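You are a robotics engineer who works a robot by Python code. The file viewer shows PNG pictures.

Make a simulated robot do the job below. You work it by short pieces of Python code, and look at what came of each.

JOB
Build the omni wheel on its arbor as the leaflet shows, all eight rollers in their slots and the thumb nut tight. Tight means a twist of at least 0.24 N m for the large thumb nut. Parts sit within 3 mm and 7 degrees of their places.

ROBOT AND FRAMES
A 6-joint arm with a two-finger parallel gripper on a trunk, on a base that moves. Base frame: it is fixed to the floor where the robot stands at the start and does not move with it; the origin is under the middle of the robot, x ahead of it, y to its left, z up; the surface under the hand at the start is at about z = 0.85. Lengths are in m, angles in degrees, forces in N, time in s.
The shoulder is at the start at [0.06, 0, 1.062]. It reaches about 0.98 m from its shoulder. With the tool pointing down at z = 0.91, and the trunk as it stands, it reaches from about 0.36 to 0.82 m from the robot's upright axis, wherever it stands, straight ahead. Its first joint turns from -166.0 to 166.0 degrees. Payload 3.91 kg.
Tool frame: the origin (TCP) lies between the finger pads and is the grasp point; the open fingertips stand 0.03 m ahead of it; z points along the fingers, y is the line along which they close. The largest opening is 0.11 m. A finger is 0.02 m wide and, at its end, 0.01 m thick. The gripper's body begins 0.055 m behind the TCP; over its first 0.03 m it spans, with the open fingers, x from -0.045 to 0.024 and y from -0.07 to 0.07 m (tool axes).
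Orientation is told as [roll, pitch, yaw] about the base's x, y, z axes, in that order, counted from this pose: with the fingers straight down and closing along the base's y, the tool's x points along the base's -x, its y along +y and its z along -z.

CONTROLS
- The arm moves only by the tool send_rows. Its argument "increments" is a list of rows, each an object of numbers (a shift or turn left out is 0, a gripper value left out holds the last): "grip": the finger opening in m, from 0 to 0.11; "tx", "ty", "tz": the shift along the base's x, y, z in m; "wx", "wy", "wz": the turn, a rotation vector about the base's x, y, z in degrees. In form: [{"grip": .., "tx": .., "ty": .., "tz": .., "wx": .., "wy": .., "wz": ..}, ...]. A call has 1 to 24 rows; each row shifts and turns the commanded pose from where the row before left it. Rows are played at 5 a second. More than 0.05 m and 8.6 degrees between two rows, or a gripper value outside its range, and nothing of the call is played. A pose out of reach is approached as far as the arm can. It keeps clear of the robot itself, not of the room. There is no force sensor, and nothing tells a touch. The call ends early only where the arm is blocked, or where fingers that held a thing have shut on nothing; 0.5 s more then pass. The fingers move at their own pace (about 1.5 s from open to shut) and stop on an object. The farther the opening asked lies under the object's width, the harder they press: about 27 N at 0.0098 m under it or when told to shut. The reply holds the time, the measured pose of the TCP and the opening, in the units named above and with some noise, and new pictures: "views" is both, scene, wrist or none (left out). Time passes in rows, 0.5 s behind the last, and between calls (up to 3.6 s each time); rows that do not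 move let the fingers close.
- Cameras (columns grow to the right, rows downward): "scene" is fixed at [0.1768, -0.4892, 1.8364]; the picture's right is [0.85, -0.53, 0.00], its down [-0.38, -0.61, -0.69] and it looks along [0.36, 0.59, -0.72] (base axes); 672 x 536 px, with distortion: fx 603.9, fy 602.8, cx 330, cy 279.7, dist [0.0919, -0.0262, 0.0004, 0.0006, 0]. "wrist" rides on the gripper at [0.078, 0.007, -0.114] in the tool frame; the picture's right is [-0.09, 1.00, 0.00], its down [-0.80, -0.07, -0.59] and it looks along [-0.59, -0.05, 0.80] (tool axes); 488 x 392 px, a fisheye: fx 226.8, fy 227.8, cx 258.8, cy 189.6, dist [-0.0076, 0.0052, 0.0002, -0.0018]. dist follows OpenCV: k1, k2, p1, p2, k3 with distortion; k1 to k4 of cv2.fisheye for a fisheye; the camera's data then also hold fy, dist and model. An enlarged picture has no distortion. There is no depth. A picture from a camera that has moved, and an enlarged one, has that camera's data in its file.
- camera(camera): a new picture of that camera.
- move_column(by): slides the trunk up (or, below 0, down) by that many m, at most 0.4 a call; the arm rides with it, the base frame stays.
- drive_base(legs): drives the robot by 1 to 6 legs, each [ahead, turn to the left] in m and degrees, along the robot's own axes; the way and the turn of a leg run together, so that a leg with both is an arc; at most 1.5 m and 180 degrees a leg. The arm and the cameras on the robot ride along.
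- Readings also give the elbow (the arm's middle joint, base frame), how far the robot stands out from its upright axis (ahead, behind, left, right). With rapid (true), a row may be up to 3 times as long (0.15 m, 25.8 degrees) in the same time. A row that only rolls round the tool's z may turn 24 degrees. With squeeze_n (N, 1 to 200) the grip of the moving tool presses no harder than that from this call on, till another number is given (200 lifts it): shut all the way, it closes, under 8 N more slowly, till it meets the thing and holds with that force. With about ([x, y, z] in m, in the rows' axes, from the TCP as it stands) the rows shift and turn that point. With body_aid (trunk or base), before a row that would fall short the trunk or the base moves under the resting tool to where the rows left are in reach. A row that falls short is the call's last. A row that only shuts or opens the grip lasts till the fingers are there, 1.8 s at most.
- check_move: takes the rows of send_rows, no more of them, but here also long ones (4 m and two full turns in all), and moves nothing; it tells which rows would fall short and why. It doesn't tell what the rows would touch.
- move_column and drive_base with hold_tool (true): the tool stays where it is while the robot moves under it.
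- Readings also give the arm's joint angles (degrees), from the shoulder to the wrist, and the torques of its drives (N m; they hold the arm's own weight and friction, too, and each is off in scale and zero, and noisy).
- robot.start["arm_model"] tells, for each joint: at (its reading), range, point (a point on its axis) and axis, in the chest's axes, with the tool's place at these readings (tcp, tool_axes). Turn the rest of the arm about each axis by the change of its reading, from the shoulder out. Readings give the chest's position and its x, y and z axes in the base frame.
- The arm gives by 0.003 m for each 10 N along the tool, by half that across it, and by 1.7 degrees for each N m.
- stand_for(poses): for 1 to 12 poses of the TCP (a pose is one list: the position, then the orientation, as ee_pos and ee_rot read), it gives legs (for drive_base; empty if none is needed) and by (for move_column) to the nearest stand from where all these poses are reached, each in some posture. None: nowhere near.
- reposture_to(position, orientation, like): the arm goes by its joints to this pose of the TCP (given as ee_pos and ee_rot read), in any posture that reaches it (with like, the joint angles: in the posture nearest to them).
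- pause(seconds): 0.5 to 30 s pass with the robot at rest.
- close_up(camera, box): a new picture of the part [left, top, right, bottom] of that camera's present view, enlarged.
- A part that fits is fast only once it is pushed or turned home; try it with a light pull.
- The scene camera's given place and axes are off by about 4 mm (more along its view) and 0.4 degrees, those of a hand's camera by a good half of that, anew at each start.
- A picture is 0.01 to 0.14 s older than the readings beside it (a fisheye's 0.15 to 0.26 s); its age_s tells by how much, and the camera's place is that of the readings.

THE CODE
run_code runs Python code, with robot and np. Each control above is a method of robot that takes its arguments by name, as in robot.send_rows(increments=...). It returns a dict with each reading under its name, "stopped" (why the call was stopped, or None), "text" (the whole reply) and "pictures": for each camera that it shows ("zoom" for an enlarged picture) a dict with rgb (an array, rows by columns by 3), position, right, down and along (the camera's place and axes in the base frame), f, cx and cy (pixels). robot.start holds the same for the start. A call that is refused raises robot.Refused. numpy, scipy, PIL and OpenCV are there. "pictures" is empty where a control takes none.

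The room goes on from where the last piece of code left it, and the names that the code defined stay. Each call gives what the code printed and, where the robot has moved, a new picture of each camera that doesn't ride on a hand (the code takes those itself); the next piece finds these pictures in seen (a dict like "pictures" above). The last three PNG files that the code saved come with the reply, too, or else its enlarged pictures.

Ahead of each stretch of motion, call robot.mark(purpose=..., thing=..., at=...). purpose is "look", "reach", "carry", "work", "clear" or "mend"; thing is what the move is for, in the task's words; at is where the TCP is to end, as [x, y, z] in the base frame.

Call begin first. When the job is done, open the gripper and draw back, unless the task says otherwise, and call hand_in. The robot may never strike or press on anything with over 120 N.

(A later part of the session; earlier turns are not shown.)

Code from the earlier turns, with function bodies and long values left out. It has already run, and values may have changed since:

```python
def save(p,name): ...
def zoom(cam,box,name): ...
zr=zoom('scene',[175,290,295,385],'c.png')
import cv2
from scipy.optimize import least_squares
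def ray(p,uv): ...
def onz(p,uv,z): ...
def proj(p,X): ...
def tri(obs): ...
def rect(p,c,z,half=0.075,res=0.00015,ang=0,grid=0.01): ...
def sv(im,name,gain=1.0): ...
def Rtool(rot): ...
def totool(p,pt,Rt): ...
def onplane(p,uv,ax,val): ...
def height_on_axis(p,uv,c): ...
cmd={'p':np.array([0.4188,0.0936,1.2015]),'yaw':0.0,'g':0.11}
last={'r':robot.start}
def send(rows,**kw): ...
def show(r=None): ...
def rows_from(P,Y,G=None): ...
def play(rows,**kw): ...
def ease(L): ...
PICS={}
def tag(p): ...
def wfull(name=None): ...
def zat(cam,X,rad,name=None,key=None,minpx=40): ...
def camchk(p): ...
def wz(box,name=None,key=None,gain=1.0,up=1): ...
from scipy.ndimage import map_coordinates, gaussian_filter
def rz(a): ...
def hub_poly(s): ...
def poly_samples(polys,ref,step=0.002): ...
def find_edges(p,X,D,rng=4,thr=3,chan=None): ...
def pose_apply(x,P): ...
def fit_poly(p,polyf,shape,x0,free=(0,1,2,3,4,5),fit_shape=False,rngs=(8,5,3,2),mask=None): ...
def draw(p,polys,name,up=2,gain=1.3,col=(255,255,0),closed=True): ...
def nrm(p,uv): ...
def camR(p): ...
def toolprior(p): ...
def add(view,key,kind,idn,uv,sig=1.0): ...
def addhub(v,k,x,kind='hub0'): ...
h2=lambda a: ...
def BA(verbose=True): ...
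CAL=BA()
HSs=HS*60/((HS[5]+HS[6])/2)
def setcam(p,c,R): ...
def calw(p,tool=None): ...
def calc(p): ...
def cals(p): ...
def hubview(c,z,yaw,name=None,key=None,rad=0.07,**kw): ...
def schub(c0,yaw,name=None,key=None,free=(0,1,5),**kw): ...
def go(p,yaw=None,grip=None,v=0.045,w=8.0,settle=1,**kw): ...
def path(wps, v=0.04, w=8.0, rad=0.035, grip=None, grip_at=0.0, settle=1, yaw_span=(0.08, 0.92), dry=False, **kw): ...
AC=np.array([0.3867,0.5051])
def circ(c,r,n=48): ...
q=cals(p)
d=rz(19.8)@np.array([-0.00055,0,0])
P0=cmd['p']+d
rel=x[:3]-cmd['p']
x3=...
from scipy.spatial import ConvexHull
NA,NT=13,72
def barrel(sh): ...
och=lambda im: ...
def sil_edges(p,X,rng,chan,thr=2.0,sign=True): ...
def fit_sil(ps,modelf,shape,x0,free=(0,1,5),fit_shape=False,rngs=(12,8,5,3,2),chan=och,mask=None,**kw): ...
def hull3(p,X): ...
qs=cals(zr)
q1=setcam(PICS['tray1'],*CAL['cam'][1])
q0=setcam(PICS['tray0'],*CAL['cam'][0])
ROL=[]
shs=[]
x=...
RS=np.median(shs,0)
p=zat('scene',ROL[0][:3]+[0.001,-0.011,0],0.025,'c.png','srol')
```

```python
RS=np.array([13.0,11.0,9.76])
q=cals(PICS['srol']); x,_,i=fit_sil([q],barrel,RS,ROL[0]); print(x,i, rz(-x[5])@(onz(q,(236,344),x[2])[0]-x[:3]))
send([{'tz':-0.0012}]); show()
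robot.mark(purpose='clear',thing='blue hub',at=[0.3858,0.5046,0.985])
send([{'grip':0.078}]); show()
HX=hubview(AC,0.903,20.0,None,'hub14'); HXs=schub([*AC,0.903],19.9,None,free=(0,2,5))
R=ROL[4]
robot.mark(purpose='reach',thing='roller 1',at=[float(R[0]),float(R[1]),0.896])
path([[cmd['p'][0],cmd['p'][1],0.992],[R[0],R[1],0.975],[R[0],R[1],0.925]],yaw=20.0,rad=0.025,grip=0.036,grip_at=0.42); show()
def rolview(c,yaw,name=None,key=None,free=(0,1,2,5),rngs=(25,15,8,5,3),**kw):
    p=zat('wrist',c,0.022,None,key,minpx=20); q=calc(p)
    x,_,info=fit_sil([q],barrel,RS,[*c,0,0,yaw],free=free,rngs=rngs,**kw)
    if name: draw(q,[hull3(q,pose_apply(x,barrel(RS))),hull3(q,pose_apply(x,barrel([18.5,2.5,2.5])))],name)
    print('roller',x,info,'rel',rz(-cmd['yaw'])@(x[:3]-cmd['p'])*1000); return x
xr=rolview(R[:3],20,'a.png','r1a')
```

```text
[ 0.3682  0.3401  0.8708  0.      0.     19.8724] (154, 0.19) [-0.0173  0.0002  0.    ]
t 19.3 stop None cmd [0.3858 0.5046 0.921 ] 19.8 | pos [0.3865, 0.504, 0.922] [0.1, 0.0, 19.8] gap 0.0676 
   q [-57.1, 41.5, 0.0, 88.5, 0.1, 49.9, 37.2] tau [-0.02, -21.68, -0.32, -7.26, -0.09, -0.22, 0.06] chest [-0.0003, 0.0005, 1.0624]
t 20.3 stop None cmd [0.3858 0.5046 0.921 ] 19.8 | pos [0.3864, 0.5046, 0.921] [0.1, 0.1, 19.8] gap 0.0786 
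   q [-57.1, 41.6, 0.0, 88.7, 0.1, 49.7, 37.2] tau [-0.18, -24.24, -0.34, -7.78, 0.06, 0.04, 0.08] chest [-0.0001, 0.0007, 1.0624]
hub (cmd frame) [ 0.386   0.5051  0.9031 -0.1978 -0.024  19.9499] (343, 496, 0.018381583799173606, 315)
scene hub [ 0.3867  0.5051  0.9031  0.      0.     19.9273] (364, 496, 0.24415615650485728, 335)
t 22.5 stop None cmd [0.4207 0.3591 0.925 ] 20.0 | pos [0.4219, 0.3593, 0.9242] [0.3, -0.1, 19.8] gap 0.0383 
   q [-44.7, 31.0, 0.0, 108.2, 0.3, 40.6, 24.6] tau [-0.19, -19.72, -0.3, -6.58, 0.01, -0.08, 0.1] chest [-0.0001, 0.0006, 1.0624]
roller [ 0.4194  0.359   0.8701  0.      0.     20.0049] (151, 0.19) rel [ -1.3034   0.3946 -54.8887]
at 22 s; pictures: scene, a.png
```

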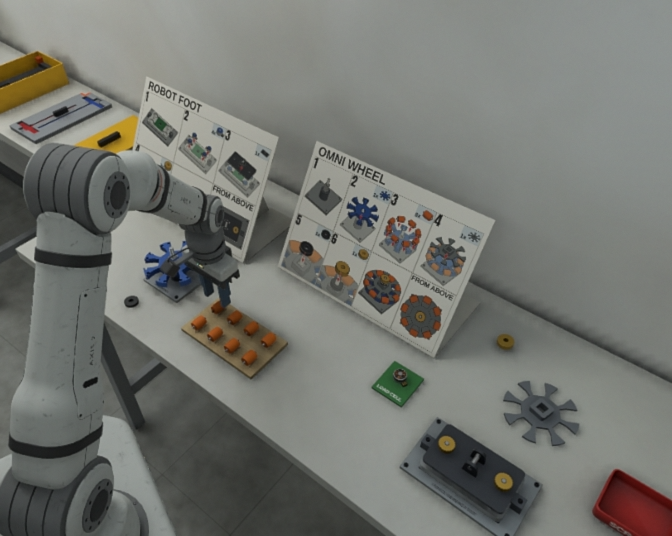

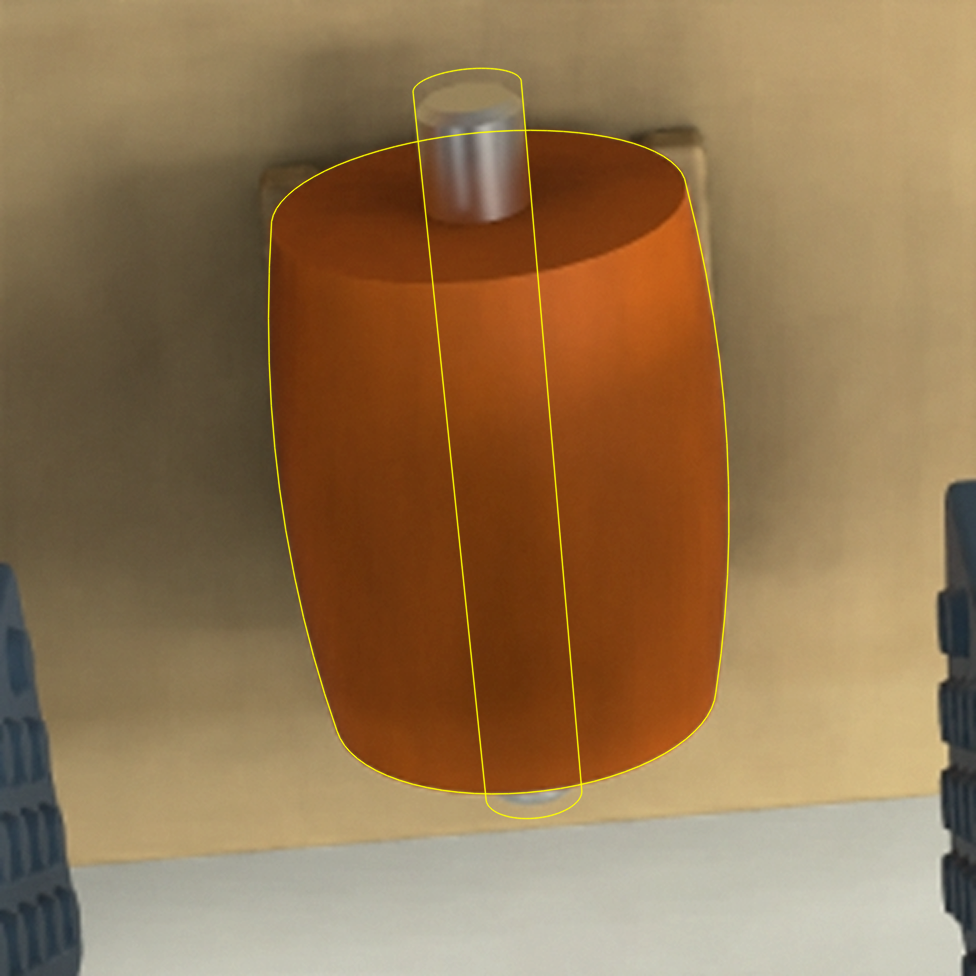

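```python
HC=np.array([0.3860,0.5050]); HY=19.95; HZ=0.9031
def notch(k,c=None,y=None):
    c=HC if c is None else c; y=HY if y is None else y
    t=np.radians(y+45*k); return np.array([c[0]+0.06*np.cos(t),c[1]+0.06*np.sin(t)])
NYAW={0:90,1:-45,2:0,3:45,4:90,5:-45,6:0,7:45}
go([xr[0],xr[1],0.8955],v=0.018,settle=0)
send([{'grip':0.0}],squeeze_n=15); show()
xr=rolview(xr[:3],20,'a.png','r1b'); REL=rz(-cmd['yaw'])@(xr[:3]-cmd['p'])
```

```text
t 25.0 stop None cmd [0.4194 0.359  0.8955] 20.0 | pos [0.4196, 0.3596, 0.895] [0.2, 0.0, 19.8] gap 0.0208 
   q [-44.8, 34.0, 0.0, 108.8, 0.3, 37.1, 24.7] tau [-0.06, -20.32, -0.59, -6.78, 0.02, -0.05, 0.04] chest [0.0, 0.0007, 1.0624]
roller [ 0.4194  0.359   0.87    0.      0.     20.0107] (126, 0.2) rel [  0.0338  -0.057  -25.522 ]
at 25 s; pictures: scene, a.png
```

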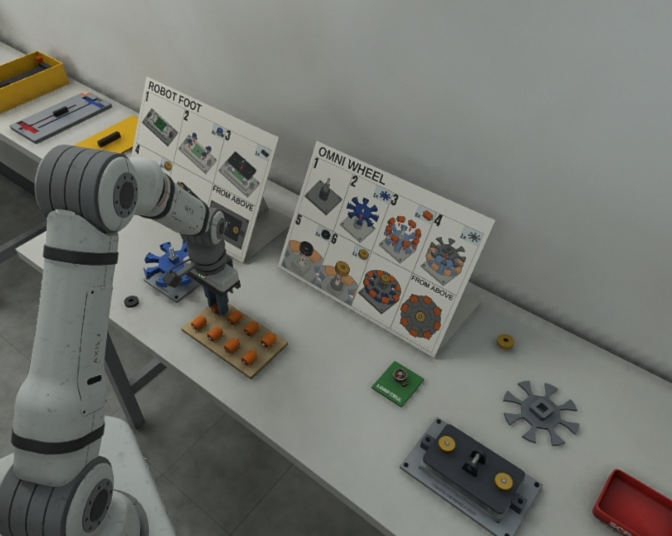

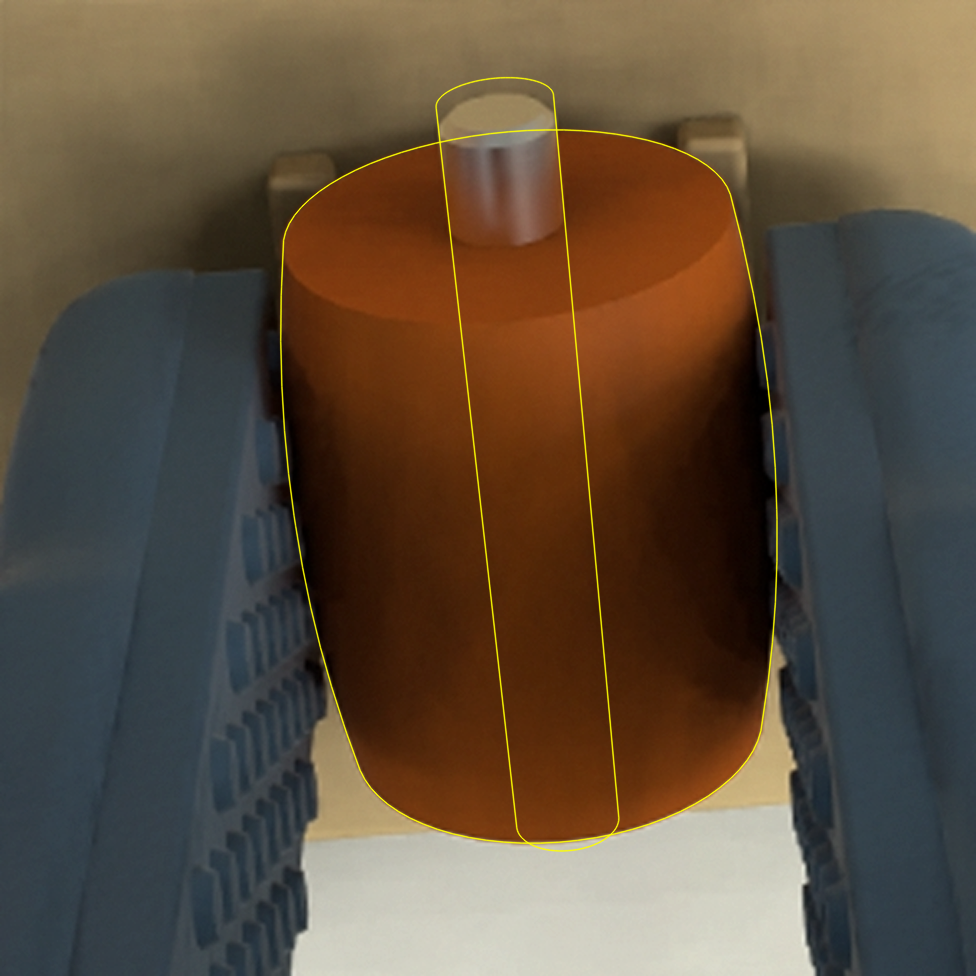

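```python
def bluemask(q):
    im=q['rgb'].astype(float); b=((im[...,2]>1.45*im[...,1])&(im[...,2]>40)).astype(np.uint8); b=cv2.dilate(b,np.ones((5,5),np.uint8))
    def m(P,e):
        u=np.clip(np.round(e).astype(int),0,[b.shape[1]-1,b.shape[0]-1]); return b[u[:,1],u[:,0]]>0
    return m
def hubview(c,z,yaw,name=None,key=None,rad=0.065,**kw):
    p=zat('wrist',(c[0],c[1],z),rad,None,key); q=calc(p)
    x,_,info=fit_poly(q,hub_poly,HSs,[c[0],c[1],z,0,0,yaw],rngs=(10,8,5,3,2),mask=bluemask(q),**kw)
    if name: draw(q,[pose_apply(x,k) for k in hub_poly(HSs)],name)
    print('hub (cmd frame)',x,info); return x
def carry(k,n,zc):
    N=notch(k); yaw=HY+NYAW[k]; o=rz(yaw)@REL
    robot.mark(purpose='carry',thing='roller %d into its slot'%n,at=[float(N[0]-o[0]),float(N[1]-o[1]),0.926])
    path([[cmd['p'][0],cmd['p'][1],zc],[N[0]-o[0],N[1]-o[1],zc],[N[0]-o[0],N[1]-o[1],0.9435]],yaw=yaw,rad=0.035); show()
def slotcheck(k,n,names=('a.png','b.png')):
    xh=hubview(HC,HZ,HY,names[0],'hubr%d'%n)
    xr=rolview(cmd['p']+rz(cmd['yaw'])@REL,cmd['yaw'],names[1],'rolh%d'%n,free=(0,1,2,4,5),rngs=(10,6,4,3))
    tgt=pose_apply(xh,(rz(45*k)@np.array([0.06,0,-0.003]))[None])[0]
    d=tgt-xr[:3]; dy=(xh[5]+NYAW[k]-xr[5]+90)%180-90
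    print('needed',d*1000,'tool axes',rz(-cmd['yaw'])@d*1000,'dyaw',dy); return d,dy
carry(6,1,0.965)
d,dy=slotcheck(6,1)
```

```text
t 26.8 stop None cmd [0.4064 0.4486 0.9435] 19.95 | pos [0.4063, 0.4508, 0.9424] [0.0, 0.1, 19.8] gap 0.0208 
   q [-52.4, 36.0, 0.0, 95.3, 0.0, 48.8, 32.5] tau [0.23, -22.91, -0.48, -7.6, 0.14, 0.03, 0.01] chest [-0.0001, 0.0006, 1.0624]
hub (cmd frame) [ 0.3859  0.5031  0.904   0.0778 -0.1264 20.0326] (388, 496, 0.00787637344802828, 379)
roller [ 0.4065  0.4486  0.9181  0.     -0.068  19.9956] (126, 0.19) rel [  0.023   -0.04   -25.4321]
needed [  0.0182  -1.9149 -17.1719] tool axes [ -0.6363  -1.8062 -17.1719] dyaw 0.03704894388583568
at 27 s; pictures: scene, a.png, b.png
```

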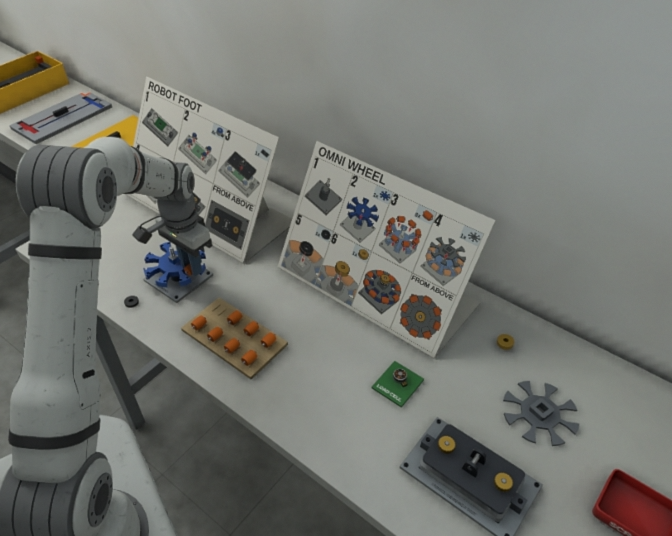

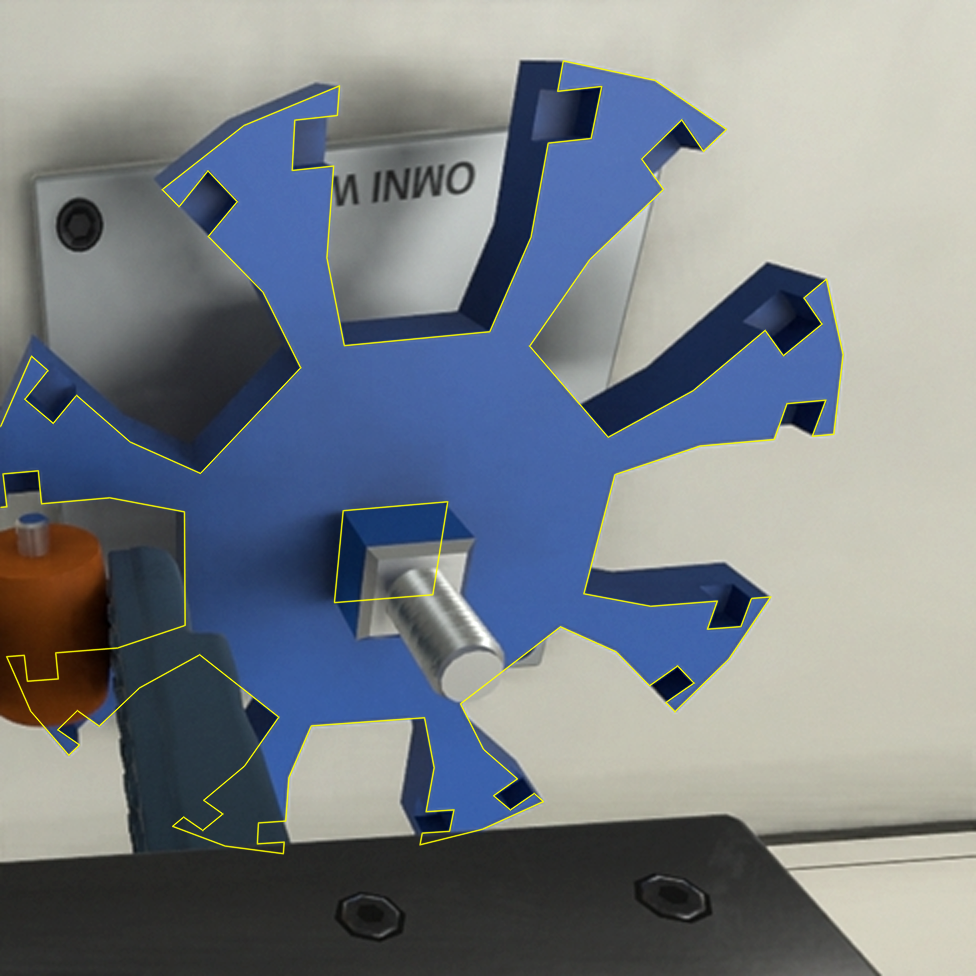

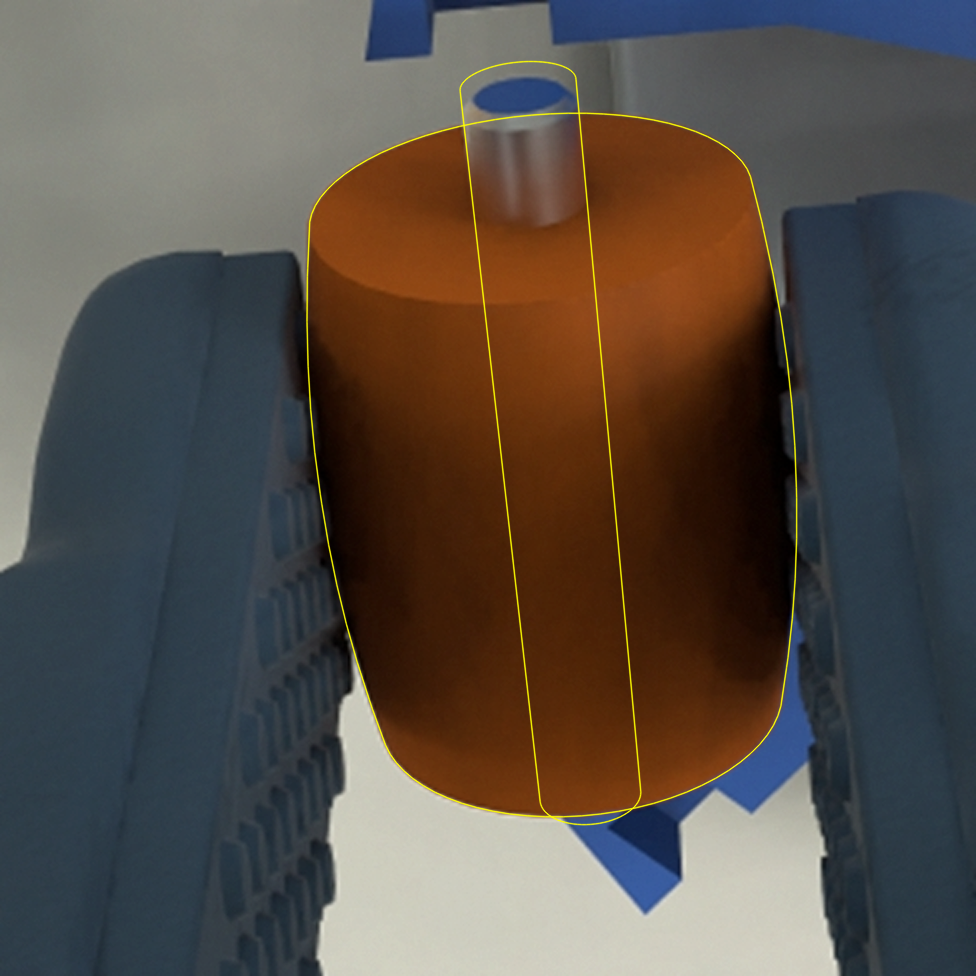

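```python
last['r']=robot.pause(seconds=0.5); show()
d,dy=slotcheck(6,1,(None,None))
```

```text
t 27.3 stop None cmd [0.4064 0.4486 0.9435] 19.95 | pos [0.4064, 0.4507, 0.9424] [-0.1, 0.1, 19.8] gap 0.0208 
   q [-52.3, 36.0, 0.0, 95.4, 0.0, 48.8, 32.5] tau [0.01, -22.4, -0.62, -7.72, 0.04, 0.05, 0.06] chest [-0.0001, 0.0007, 1.0624]
hub (cmd frame) [ 0.386   0.5036  0.9035 -0.0211 -0.1083 20.003 ] (391, 496, 0.01408864607717024, 380)
roller [ 0.4064  0.4486  0.9183  0.      0.0017 20.01  ] (124, 0.18) rel [ -0.0731   0.0024 -25.1951]
needed [  0.1541  -1.3537 -17.7734] tool axes [ -0.317   -1.325  -17.7734] dyaw -0.006943061371472936
at 27 s; pictures: scene, 144_zoom.png, 146_zoom.png
```

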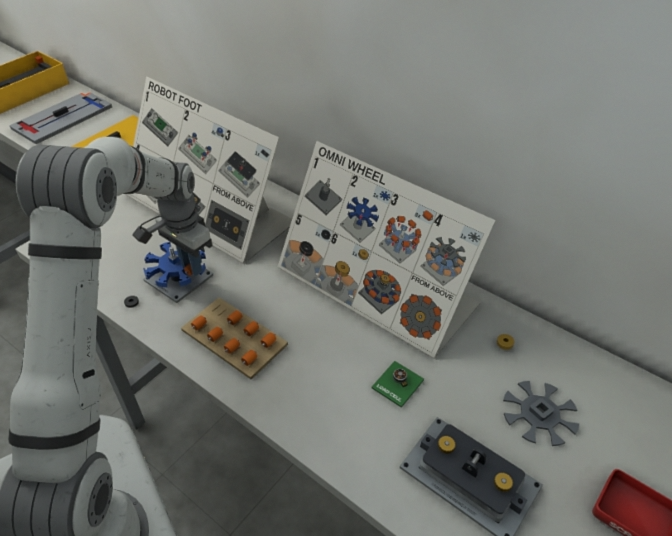

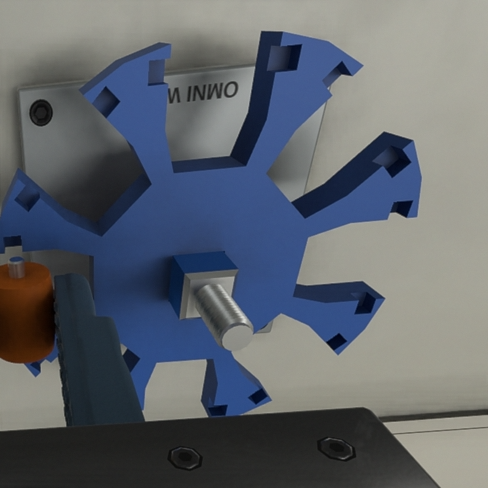

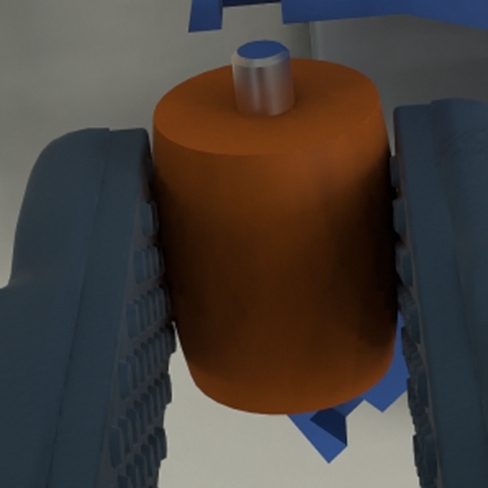

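```python
def step(d,dy,dzs,settle=1,fr=(0.7,0.3)):
    rows=[]
    for i,z in enumerate(dzs):
        f=fr[i] if i<len(fr) else 0
        rows.append({'tx':float(d[0]*f),'ty':float(d[1]*f),'tz':float(z),'wz':float(dy*f)})
    send(rows+[{'tx':0.0}]*settle); show()
step(d,dy,[-0.004,-0.004,-0.0025],settle=2)
d,dy=slotcheck(6,1,(None,'b.png'))
```

```text
t 28.3 stop None cmd [0.4066 0.4473 0.933 ] 19.94 | pos [0.4072, 0.4473, 0.9328] [-0.1, 0.1, 19.8] gap 0.0208 
   q [-52.2, 36.5, 0.0, 96.0, 0.0, 47.6, 32.4] tau [0.33, -21.97, -0.69, -7.53, -0.01, -0.08, 0.02] chest [-0.0001, 0.0007, 1.0624]
hub (cmd frame) [ 0.3863  0.5044  0.9022 -0.0314 -0.1069 20.0075] (374, 496, 0.01277642588796138, 369)
roller [ 0.4065  0.4473  0.9078  0.      0.0258 19.9756] (115, 0.18) rel [ -0.0405  -0.0013 -25.2317]
needed [ 0.2849  0.7526 -8.4962] tool axes [ 0.5245  0.6103 -8.4962] dyaw 0.0318599660250527
at 28 s; pictures: scene, b.png
```

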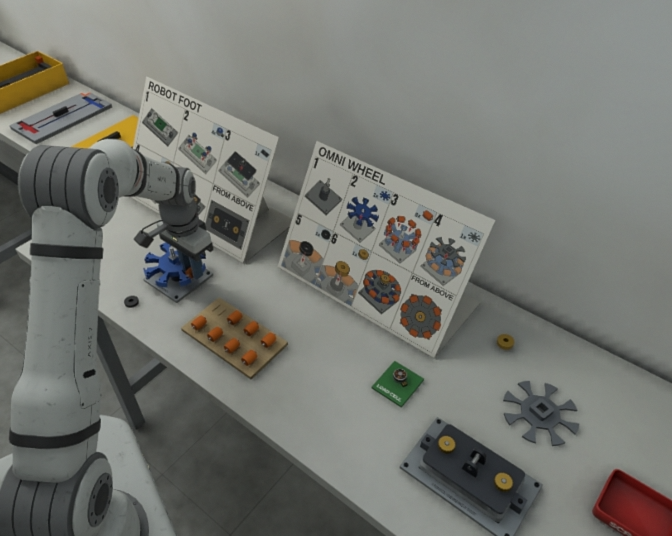

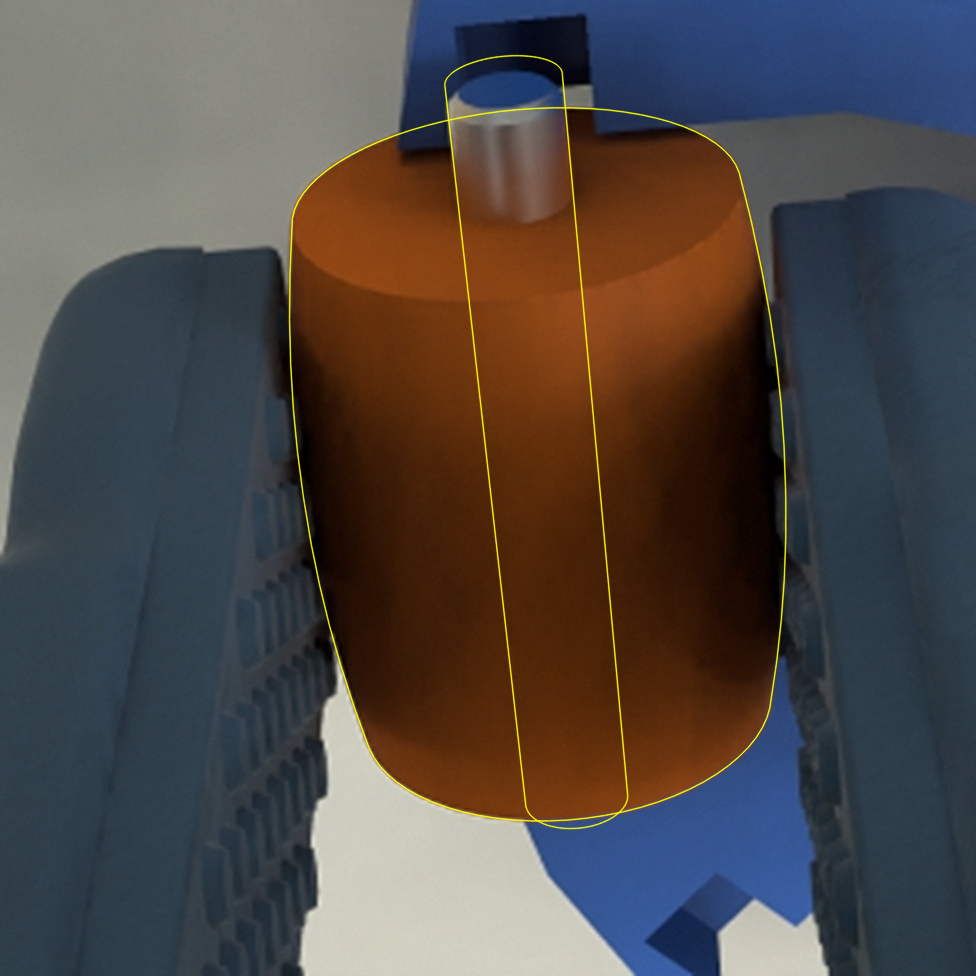

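```python
step(d*0.8,0,[-0.002,-0.003,d[2]+0.005+0.0002],settle=1,fr=(1,))
d,dy=slotcheck(6,1,(None,'b.png'))
```

```text
t 29.3 stop None cmd [0.4068 0.4479 0.9247] 19.94 | pos [0.4067, 0.4476, 0.9245] [-0.1, 0.1, 19.8] gap 0.0208 
   q [-52.2, 37.3, 0.0, 96.1, 0.0, 46.6, 32.3] tau [-0.1, -22.0, -0.18, -7.34, -0.05, -0.06, 0.11] chest [-0.0001, 0.0007, 1.0624]
hub (cmd frame) [ 0.3861  0.5045  0.9006 -0.0484 -0.1084 20.0007] (371, 496, 0.010639542838403933, 361)
roller [ 0.4068  0.4479  0.8995  0.      0.567  19.9655] (104, 0.26) rel [ -0.0463  -0.0105 -25.2206]
needed [-0.1485  0.2681 -1.8213] tool axes [-0.0482  0.3027 -1.8213] dyaw 0.03527198742445137
at 29 s; pictures: scene, b.png
```

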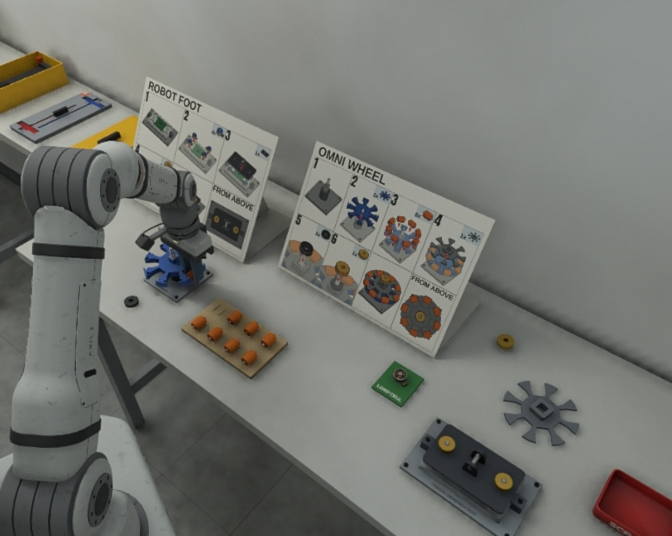

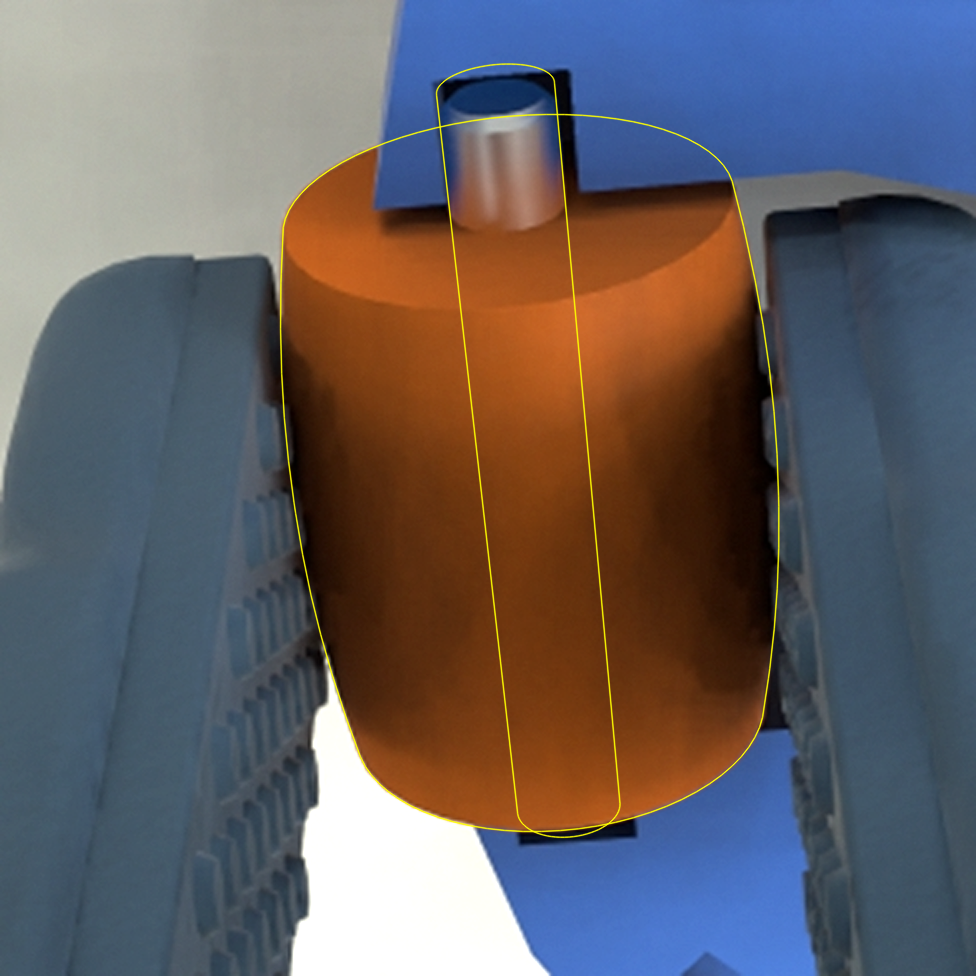

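```python
def rest(s=0.5): last['r']=robot.pause(seconds=s)
robot.mark(purpose='clear',thing='roller 1',at=[float(cmd['p'][0]),float(cmd['p'][1]),0.96])
send([{'grip':0.027}]); rest(); show()
d,dy=slotcheck(6,1,(None,'b.png'))
```

```text
t 30.5 stop None cmd [0.4068 0.4479 0.9247] 19.94 | pos [0.4068, 0.4477, 0.9243] [-0.1, 0.1, 19.8] gap 0.027 
   q [-52.2, 37.4, 0.0, 96.1, 0.0, 46.6, 32.3] tau [-0.05, -22.69, -0.42, -7.26, 0.03, 0.03, 0.09] chest [-0.0001, 0.0007, 1.0624]
hub (cmd frame) [ 0.3859  0.5045  0.9025 -0.0245 -0.0897 20.1271] (364, 496, 0.014131615316679228, 355)
roller [ 0.4068  0.4478  0.8999  0.      0.2674 20.1214] (132, 0.23) rel [ -0.057   -0.0524 -24.7916]
needed [-0.2092  0.3304 -0.3546] tool axes [-0.084   0.382  -0.3546] dyaw 0.005680737949319337
at 31 s; pictures: scene, b.png
```

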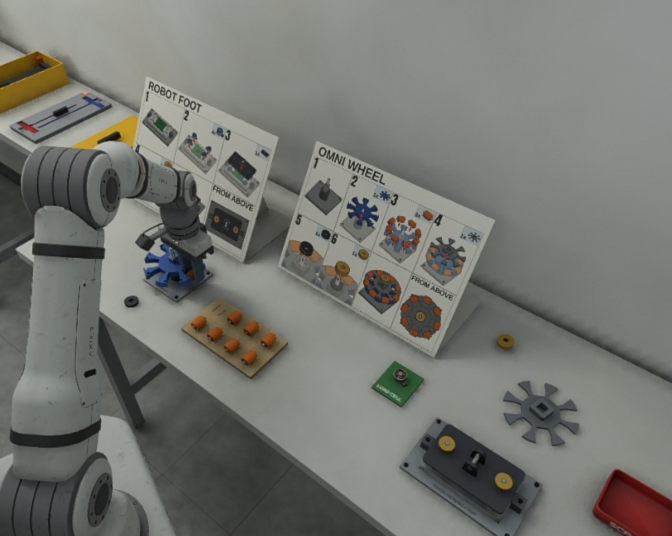

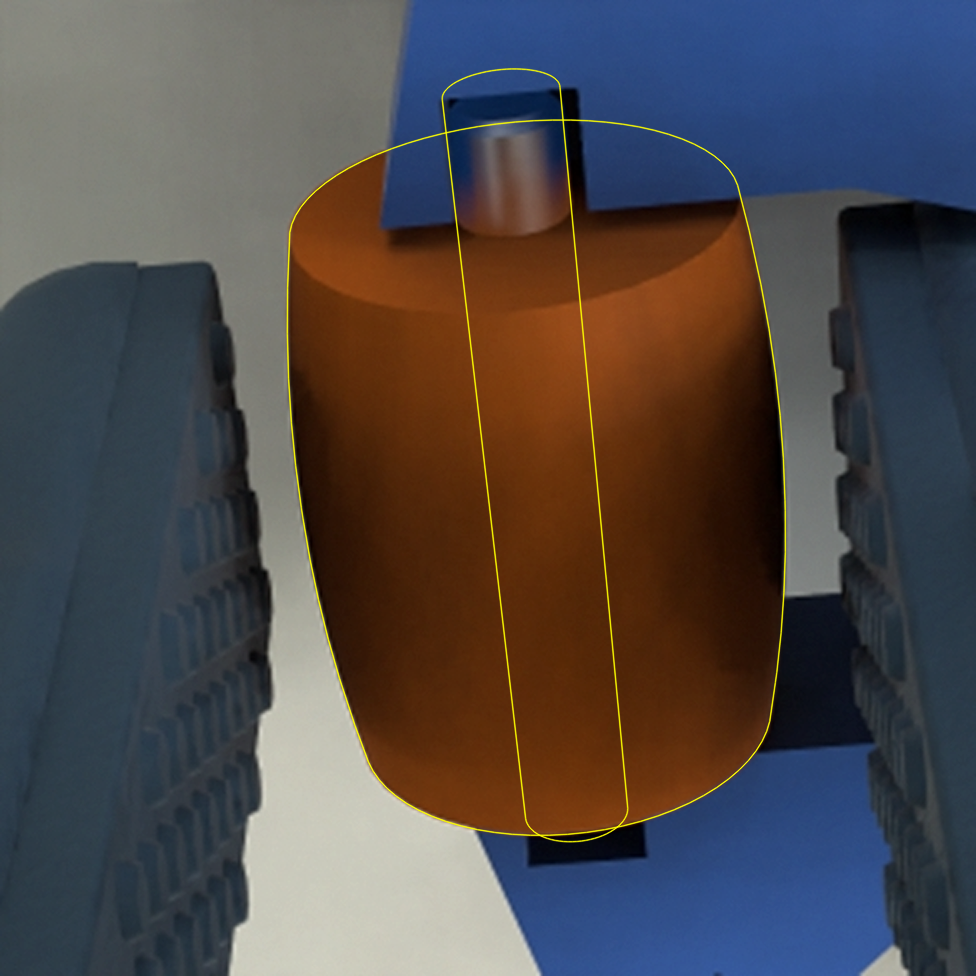

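```python
HC=np.array([0.3860,0.5044]); HY=20.0; HZ=0.9028
def segdist(a,b,c):
    a,b,c=[np.array(v)[:2] for v in (a,b,c)]; t=np.clip((c-a)@(b-a)/((b-a)@(b-a)),0,1); return np.linalg.norm(a+t*(b-a)-c)
def zclear(a,b): return 0.997 if segdist(a,b,HC)<0.048 else 0.970
def scroller(i):
    p=zat('scene',ROL[i][:3]+[0.001,-0.011,0],0.03); q=cals(p)
    x,_,info=fit_sil([q],barrel,RS,ROL[i]); assert info[0]>110 and info[1]<0.6 and np.linalg.norm(x[:2]-ROL[i][:2])<0.002,(x,info)
    return x
def pick(i,n,check=True):
    global REL
    R=ROL[i]; t=R[:2]+[-0.001,-0.0002]; zc=zclear(cmd['p'],t)
    robot.mark(purpose='reach',thing='roller %d'%n,at=[float(t[0]),float(t[1]),0.8957])
    path([[cmd['p'][0],cmd['p'][1],zc],[*t,zc],[*t,0.8957]],yaw=20.0,rad=0.024 if zc<0.98 else 0.035,grip=0.035,grip_at=0.2,yaw_span=(0.14,0.85),settle=0); rest(); show()
    x=rolview([*t,0.8703],20,None,'pre%d'%n); rel=rz(-cmd['yaw'])@(x[:3]-cmd['p'])
    assert abs(rel[0])<0.002 and abs(rel[1])<0.003 and abs(rel[2]+0.0255)<0.002
    rows=[{'grip':0.0}]
    if np.abs(rel[:2]).max()>0.0008:
        e=(x[:3]-cmd['p'])*0.7; rows=[{'tx':float(e[0]),'ty':float(e[1]),'grip':0.0},{'grip':0.0}]
    send(rows); rest(); show(); assert 0.019<last['r']['finger_gap']<0.0225
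    x=rolview(x[:3],20,None,'in%d'%n,rngs=(15,8,5,3)); REL=rz(-cmd['yaw'])@(x[:3]-cmd['p'])
def carry(k,n):
    N=notch(k); yaw=HY+NYAW[k]; o=rz(yaw)@REL; t=N-o[:2]; zc=zclear(cmd['p'],t)
    robot.mark(purpose='carry',thing='roller %d into its slot'%n,at=[float(t[0]),float(t[1]),0.9255])
    path([[cmd['p'][0],cmd['p'][1],zc],[*t,zc],[*t,0.942]],yaw=yaw,rad=0.03,yaw_span=(0.1,0.92),settle=0); rest(); show()
pick(0,2); carry(5,2)
d,dy=slotcheck(5,2)
```

```text
t 32.9 stop None cmd [0.3672 0.3398 0.8957] 20.0 | pos [0.3664, 0.3415, 0.8957] [-0.1, 0.1, 19.8] gap 0.0347 
   q [-48.0, 29.2, 0.0, 118.3, 0.0, 32.6, 28.2] tau [-0.08, -18.85, -0.55, -6.06, 0.06, 0.05, 0.07] chest [-0.0001, 0.0007, 1.0624]
roller [ 0.3684  0.3391  0.8701  0.      0.     19.9613] (153, 0.2) rel [  0.8461  -1.0956 -25.6486]
t 34.5 stop None cmd [0.3681 0.3393 0.8957] 20.0 | pos [0.3685, 0.3409, 0.8943] [-0.1, 0.1, 19.8] gap 0.0208 
   q [-47.9, 29.3, 0.0, 118.1, 0.0, 32.7, 28.0] tau [-0.2, -18.26, -0.57, -5.44, 0.01, -0.06, 0.07] chest [-0.0001, 0.0006, 1.0624]
roller [ 0.3679  0.3392  0.8704  0.      0.     19.9855] (120, 0.17) rel [ -0.1995   0.0038 -25.3321]
t 38.0 stop None cmd [0.3608 0.4499 0.942 ] -25.0 | pos [0.3613, 0.45, 0.943] [-0.2, 0.0, -25.2] gap 0.0208 
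   q [-56.3, 32.9, 0.0, 100.8, 0.0, 46.4, 81.4] tau [0.11, -21.08, -0.56, -7.24, 0.05, 0.0, 0.05] chest [-0.0001, 0.0007, 1.0624]
hub (cmd frame) [ 0.3861  0.5037  0.9013  0.0402 -0.0585 20.2002] (390, 496, 0.01180819961813266, 379)
roller [  0.3606   0.4501   0.9168   0.      -0.1253 -25.0114] (133, 0.17) rel [ -0.2247   0.0262 -25.2106]
needed [  0.2935  -0.8489 -18.521 ] tool axes [  0.6247  -0.6453 -18.521 ] dyaw 0.21161309194071976
at 38 s; pictures: scene, a.png, b.png
```

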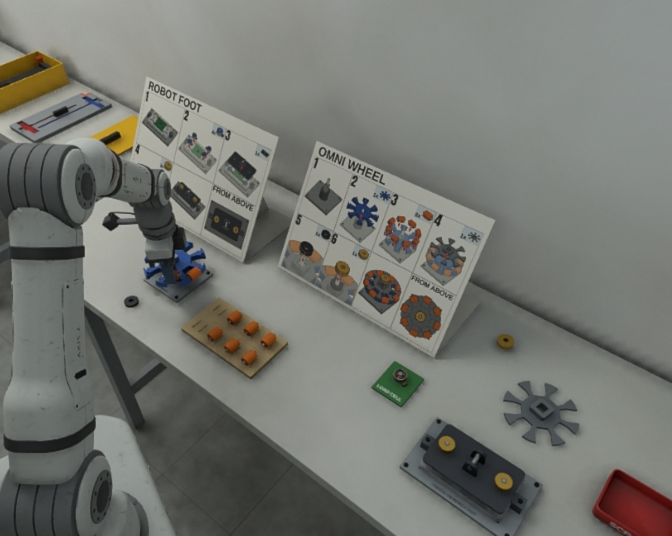

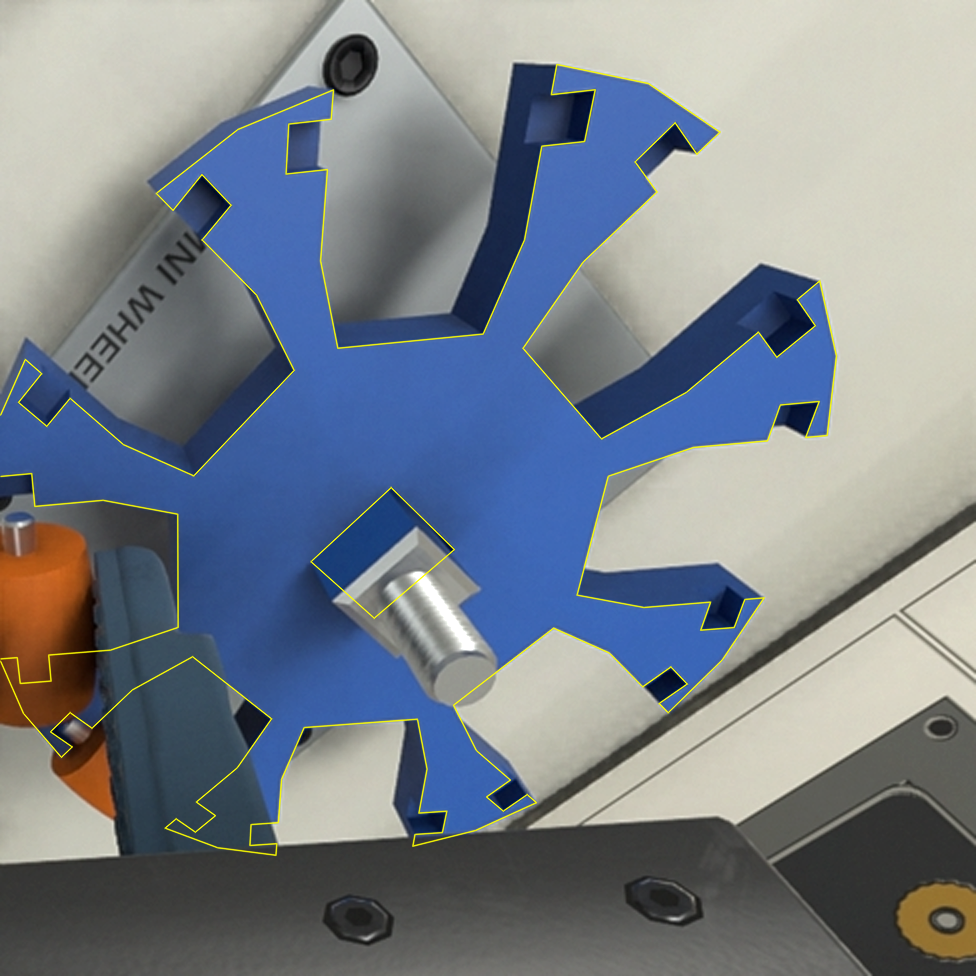

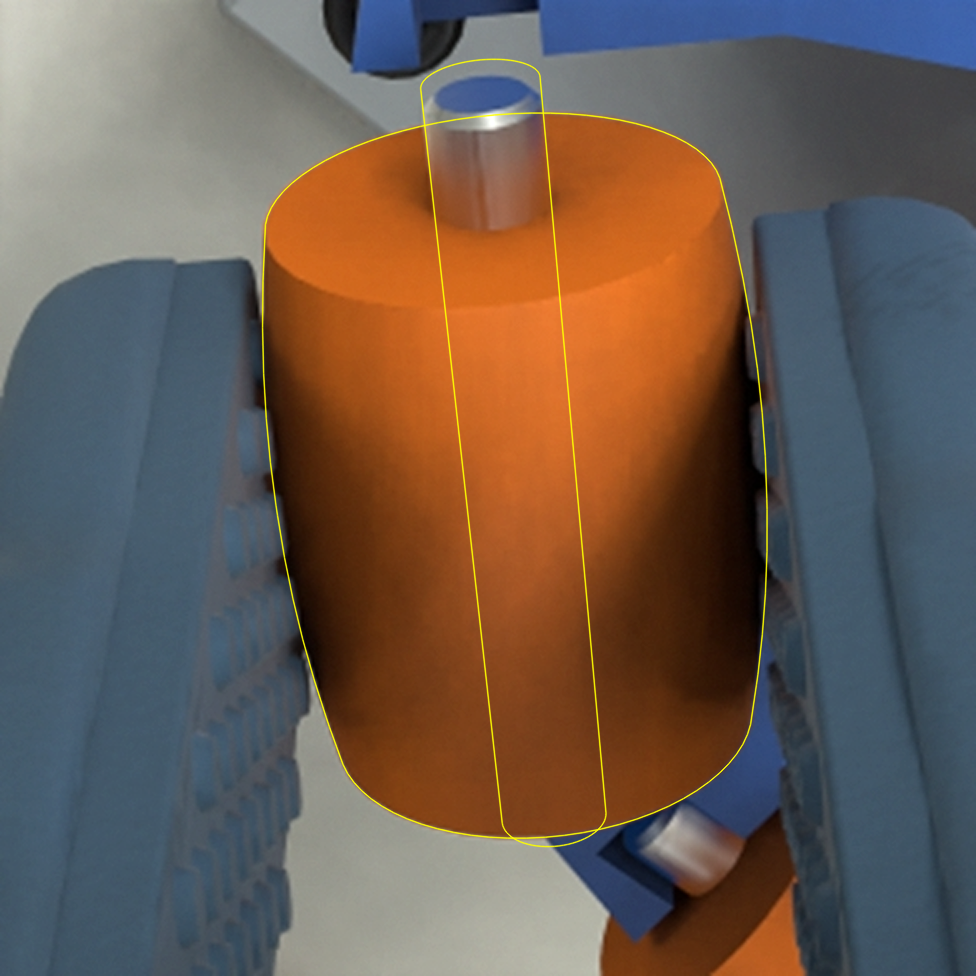

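```python
def lower(k,n,d,dy,g=0.6):
    nom=(HZ-0.003)-(cmd['p'][2]+REL[2]); dz=g*d[2]+(1-g)*nom+0.0005
    step(d*g,dy*g,np.array([0.2,0.3,0.25,0.15,0.1])*dz,settle=0); rest()
    return slotcheck(k,n,(None,'b.png'))
d,dy=lower(5,2,d,dy)
```

```text
t 39.5 stop None cmd [0.361  0.4494 0.9246] -24.87 | pos [0.3626, 0.4502, 0.9263] [-0.1, 0.0, -25.2] gap 0.0208 
   q [-56.2, 34.5, 0.0, 101.4, 0.0, 44.2, 81.3] tau [0.22, -20.91, -0.48, -7.18, 0.08, 0.08, 0.02] chest [-0.0002, 0.0007, 1.0624]
hub (cmd frame) [ 0.3853  0.5039  0.9019  0.0188 -0.0865 20.5188] (367, 496, 0.012791588965225944, 357)
roller [  0.3608   0.4495   0.8994   0.       0.3401 -24.8764] (107, 0.31) rel [ -0.1855   0.0054 -25.2708]
needed [-0.3854 -0.1876 -0.5955] tool axes [-0.2708 -0.3323 -0.5955] dyaw 0.39519503142766155
at 40 s; pictures: scene, b.png
```

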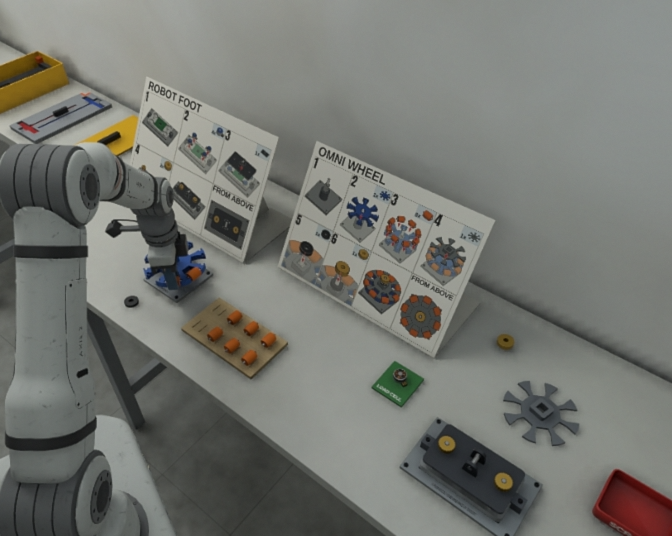

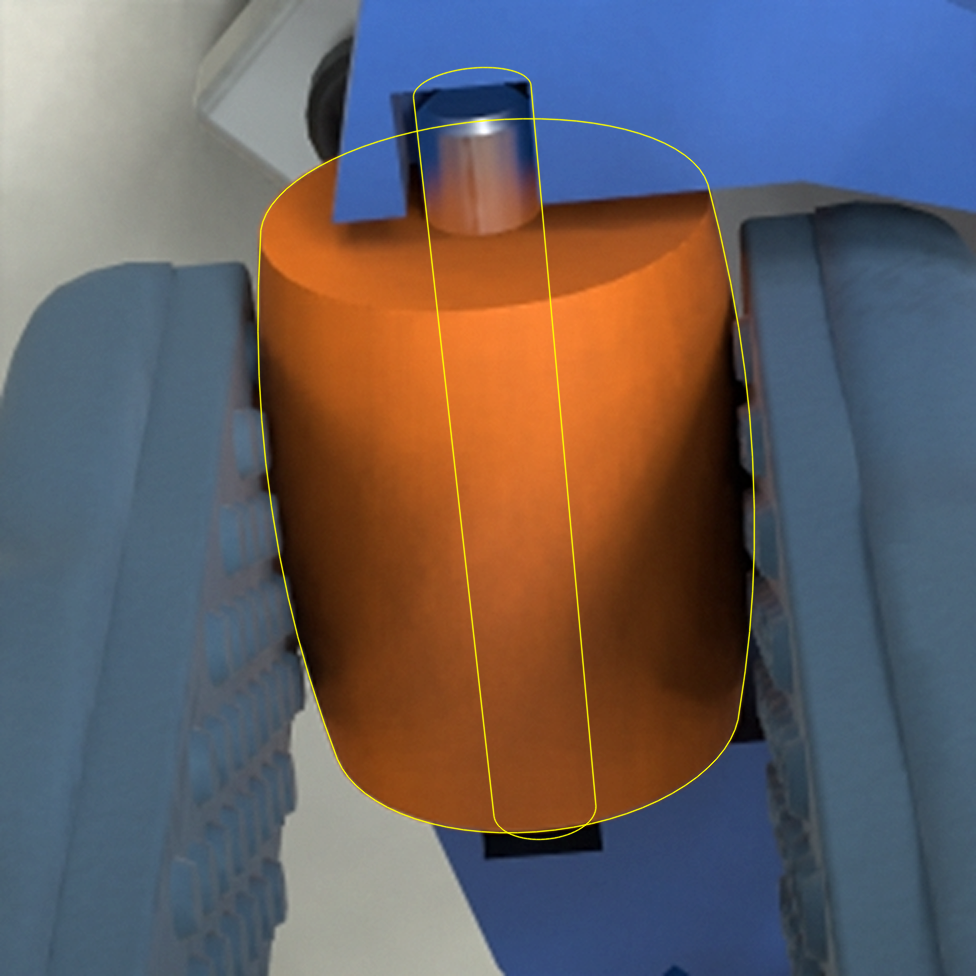

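```python
def release(k,n):
    global HC,HY
    robot.mark(purpose='clear',thing='roller %d'%n,at=[float(cmd['p'][0]),float(cmd['p'][1]),0.96])
    send([{'grip':0.027}]); show()
    d,dy=slotcheck(k,n,(None,None)); assert np.abs(d).max()<0.0013 and abs(dy)<2.5
release(5,2)
HC=np.array([0.3857,0.5041]); HY=20.25
scroller(5); pick(5,3); carry(7,3)
d,dy=slotcheck(7,3)
```

```text
t 40.5 stop None cmd [0.361  0.4494 0.9246] -24.87 | pos [0.3629, 0.4503, 0.9259] [-0.1, 0.1, -24.7] gap 0.0265 
   q [-56.1, 34.6, 0.0, 101.4, 0.0, 44.2, 80.7] tau [-0.08, -21.17, -0.57, -7.02, 0.0, -0.01, 0.09] chest [-0.0001, 0.0007, 1.0624]
hub (cmd frame) [ 0.3858  0.5036  0.902   0.0049 -0.1034 19.9823] (356, 496, 0.02243739190889791, 344)
roller [  0.3608   0.4492   0.8992   0.       0.267  -24.8558] (130, 0.33) rel [ -0.0618  -0.2683 -25.4434]
needed [-0.431   0.0311 -0.2906] tool axes [-0.4041 -0.153  -0.2906] dyaw -0.1618857740551789
t 43.5 stop None cmd [0.436  0.3138 0.8957] 20.0 | pos [0.4354, 0.3142, 0.8954] [-0.1, -0.1, 19.9] gap 0.0349 
   q [-39.9, 32.2, 0.0, 112.6, -0.1, 35.2, 20.1] tau [-0.33, -20.5, -0.59, -6.26, 0.05, 0.08, 0.08] chest [-0.0001, 0.0007, 1.0624]
roller [ 0.4372  0.3146  0.8713  0.      0.     19.908 ] (153, 0.21) rel [  1.3254   0.2933 -24.4175]
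t 45.3 stop None cmd [0.4368 0.3143 0.8957] 20.0 | pos [0.4378, 0.3146, 0.8949] [0.0, -0.1, 19.9] gap 0.0208 
   q [-39.7, 32.3, 0.0, 112.3, -0.1, 35.4, 19.9] tau [0.16, -19.17, -0.63, -5.99, -0.03, -0.01, 0.03] chest [-0.0001, 0.0007, 1.0624]
roller [ 0.4362  0.3141  0.8706  0.      0.     19.9395] (123, 0.2) rel [ -0.6253  -0.012  -25.0872]
t 48.1 stop None cmd [0.4404 0.4796 0.942 ] 65.25 | pos [0.4408, 0.4793, 0.9426] [-0.1, -0.1, 65.3] gap 0.0208 
   q [-51.6, 41.3, 0.0, 85.2, -0.1, 53.4, -13.7] tau [0.04, -24.6, -0.39, -8.01, 0.01, 0.05, 0.09] chest [0.0, 0.0007, 1.0624]
hub (cmd frame) [ 0.3855  0.5047  0.9022 -0.0465  0.0689 20.1614] (390, 496, 0.021981153956155568, 374)
roller [ 0.4401  0.479   0.917   0.     -0.0108 65.2334] (129, 0.22) rel [ -0.666    0.0282 -24.9762]
needed [ -0.1686   0.5794 -17.8401] tool axes [  0.4556   0.3956 -17.8401] dyaw -0.07196450121882947
at 48 s; pictures: scene, a.png, b.png
```

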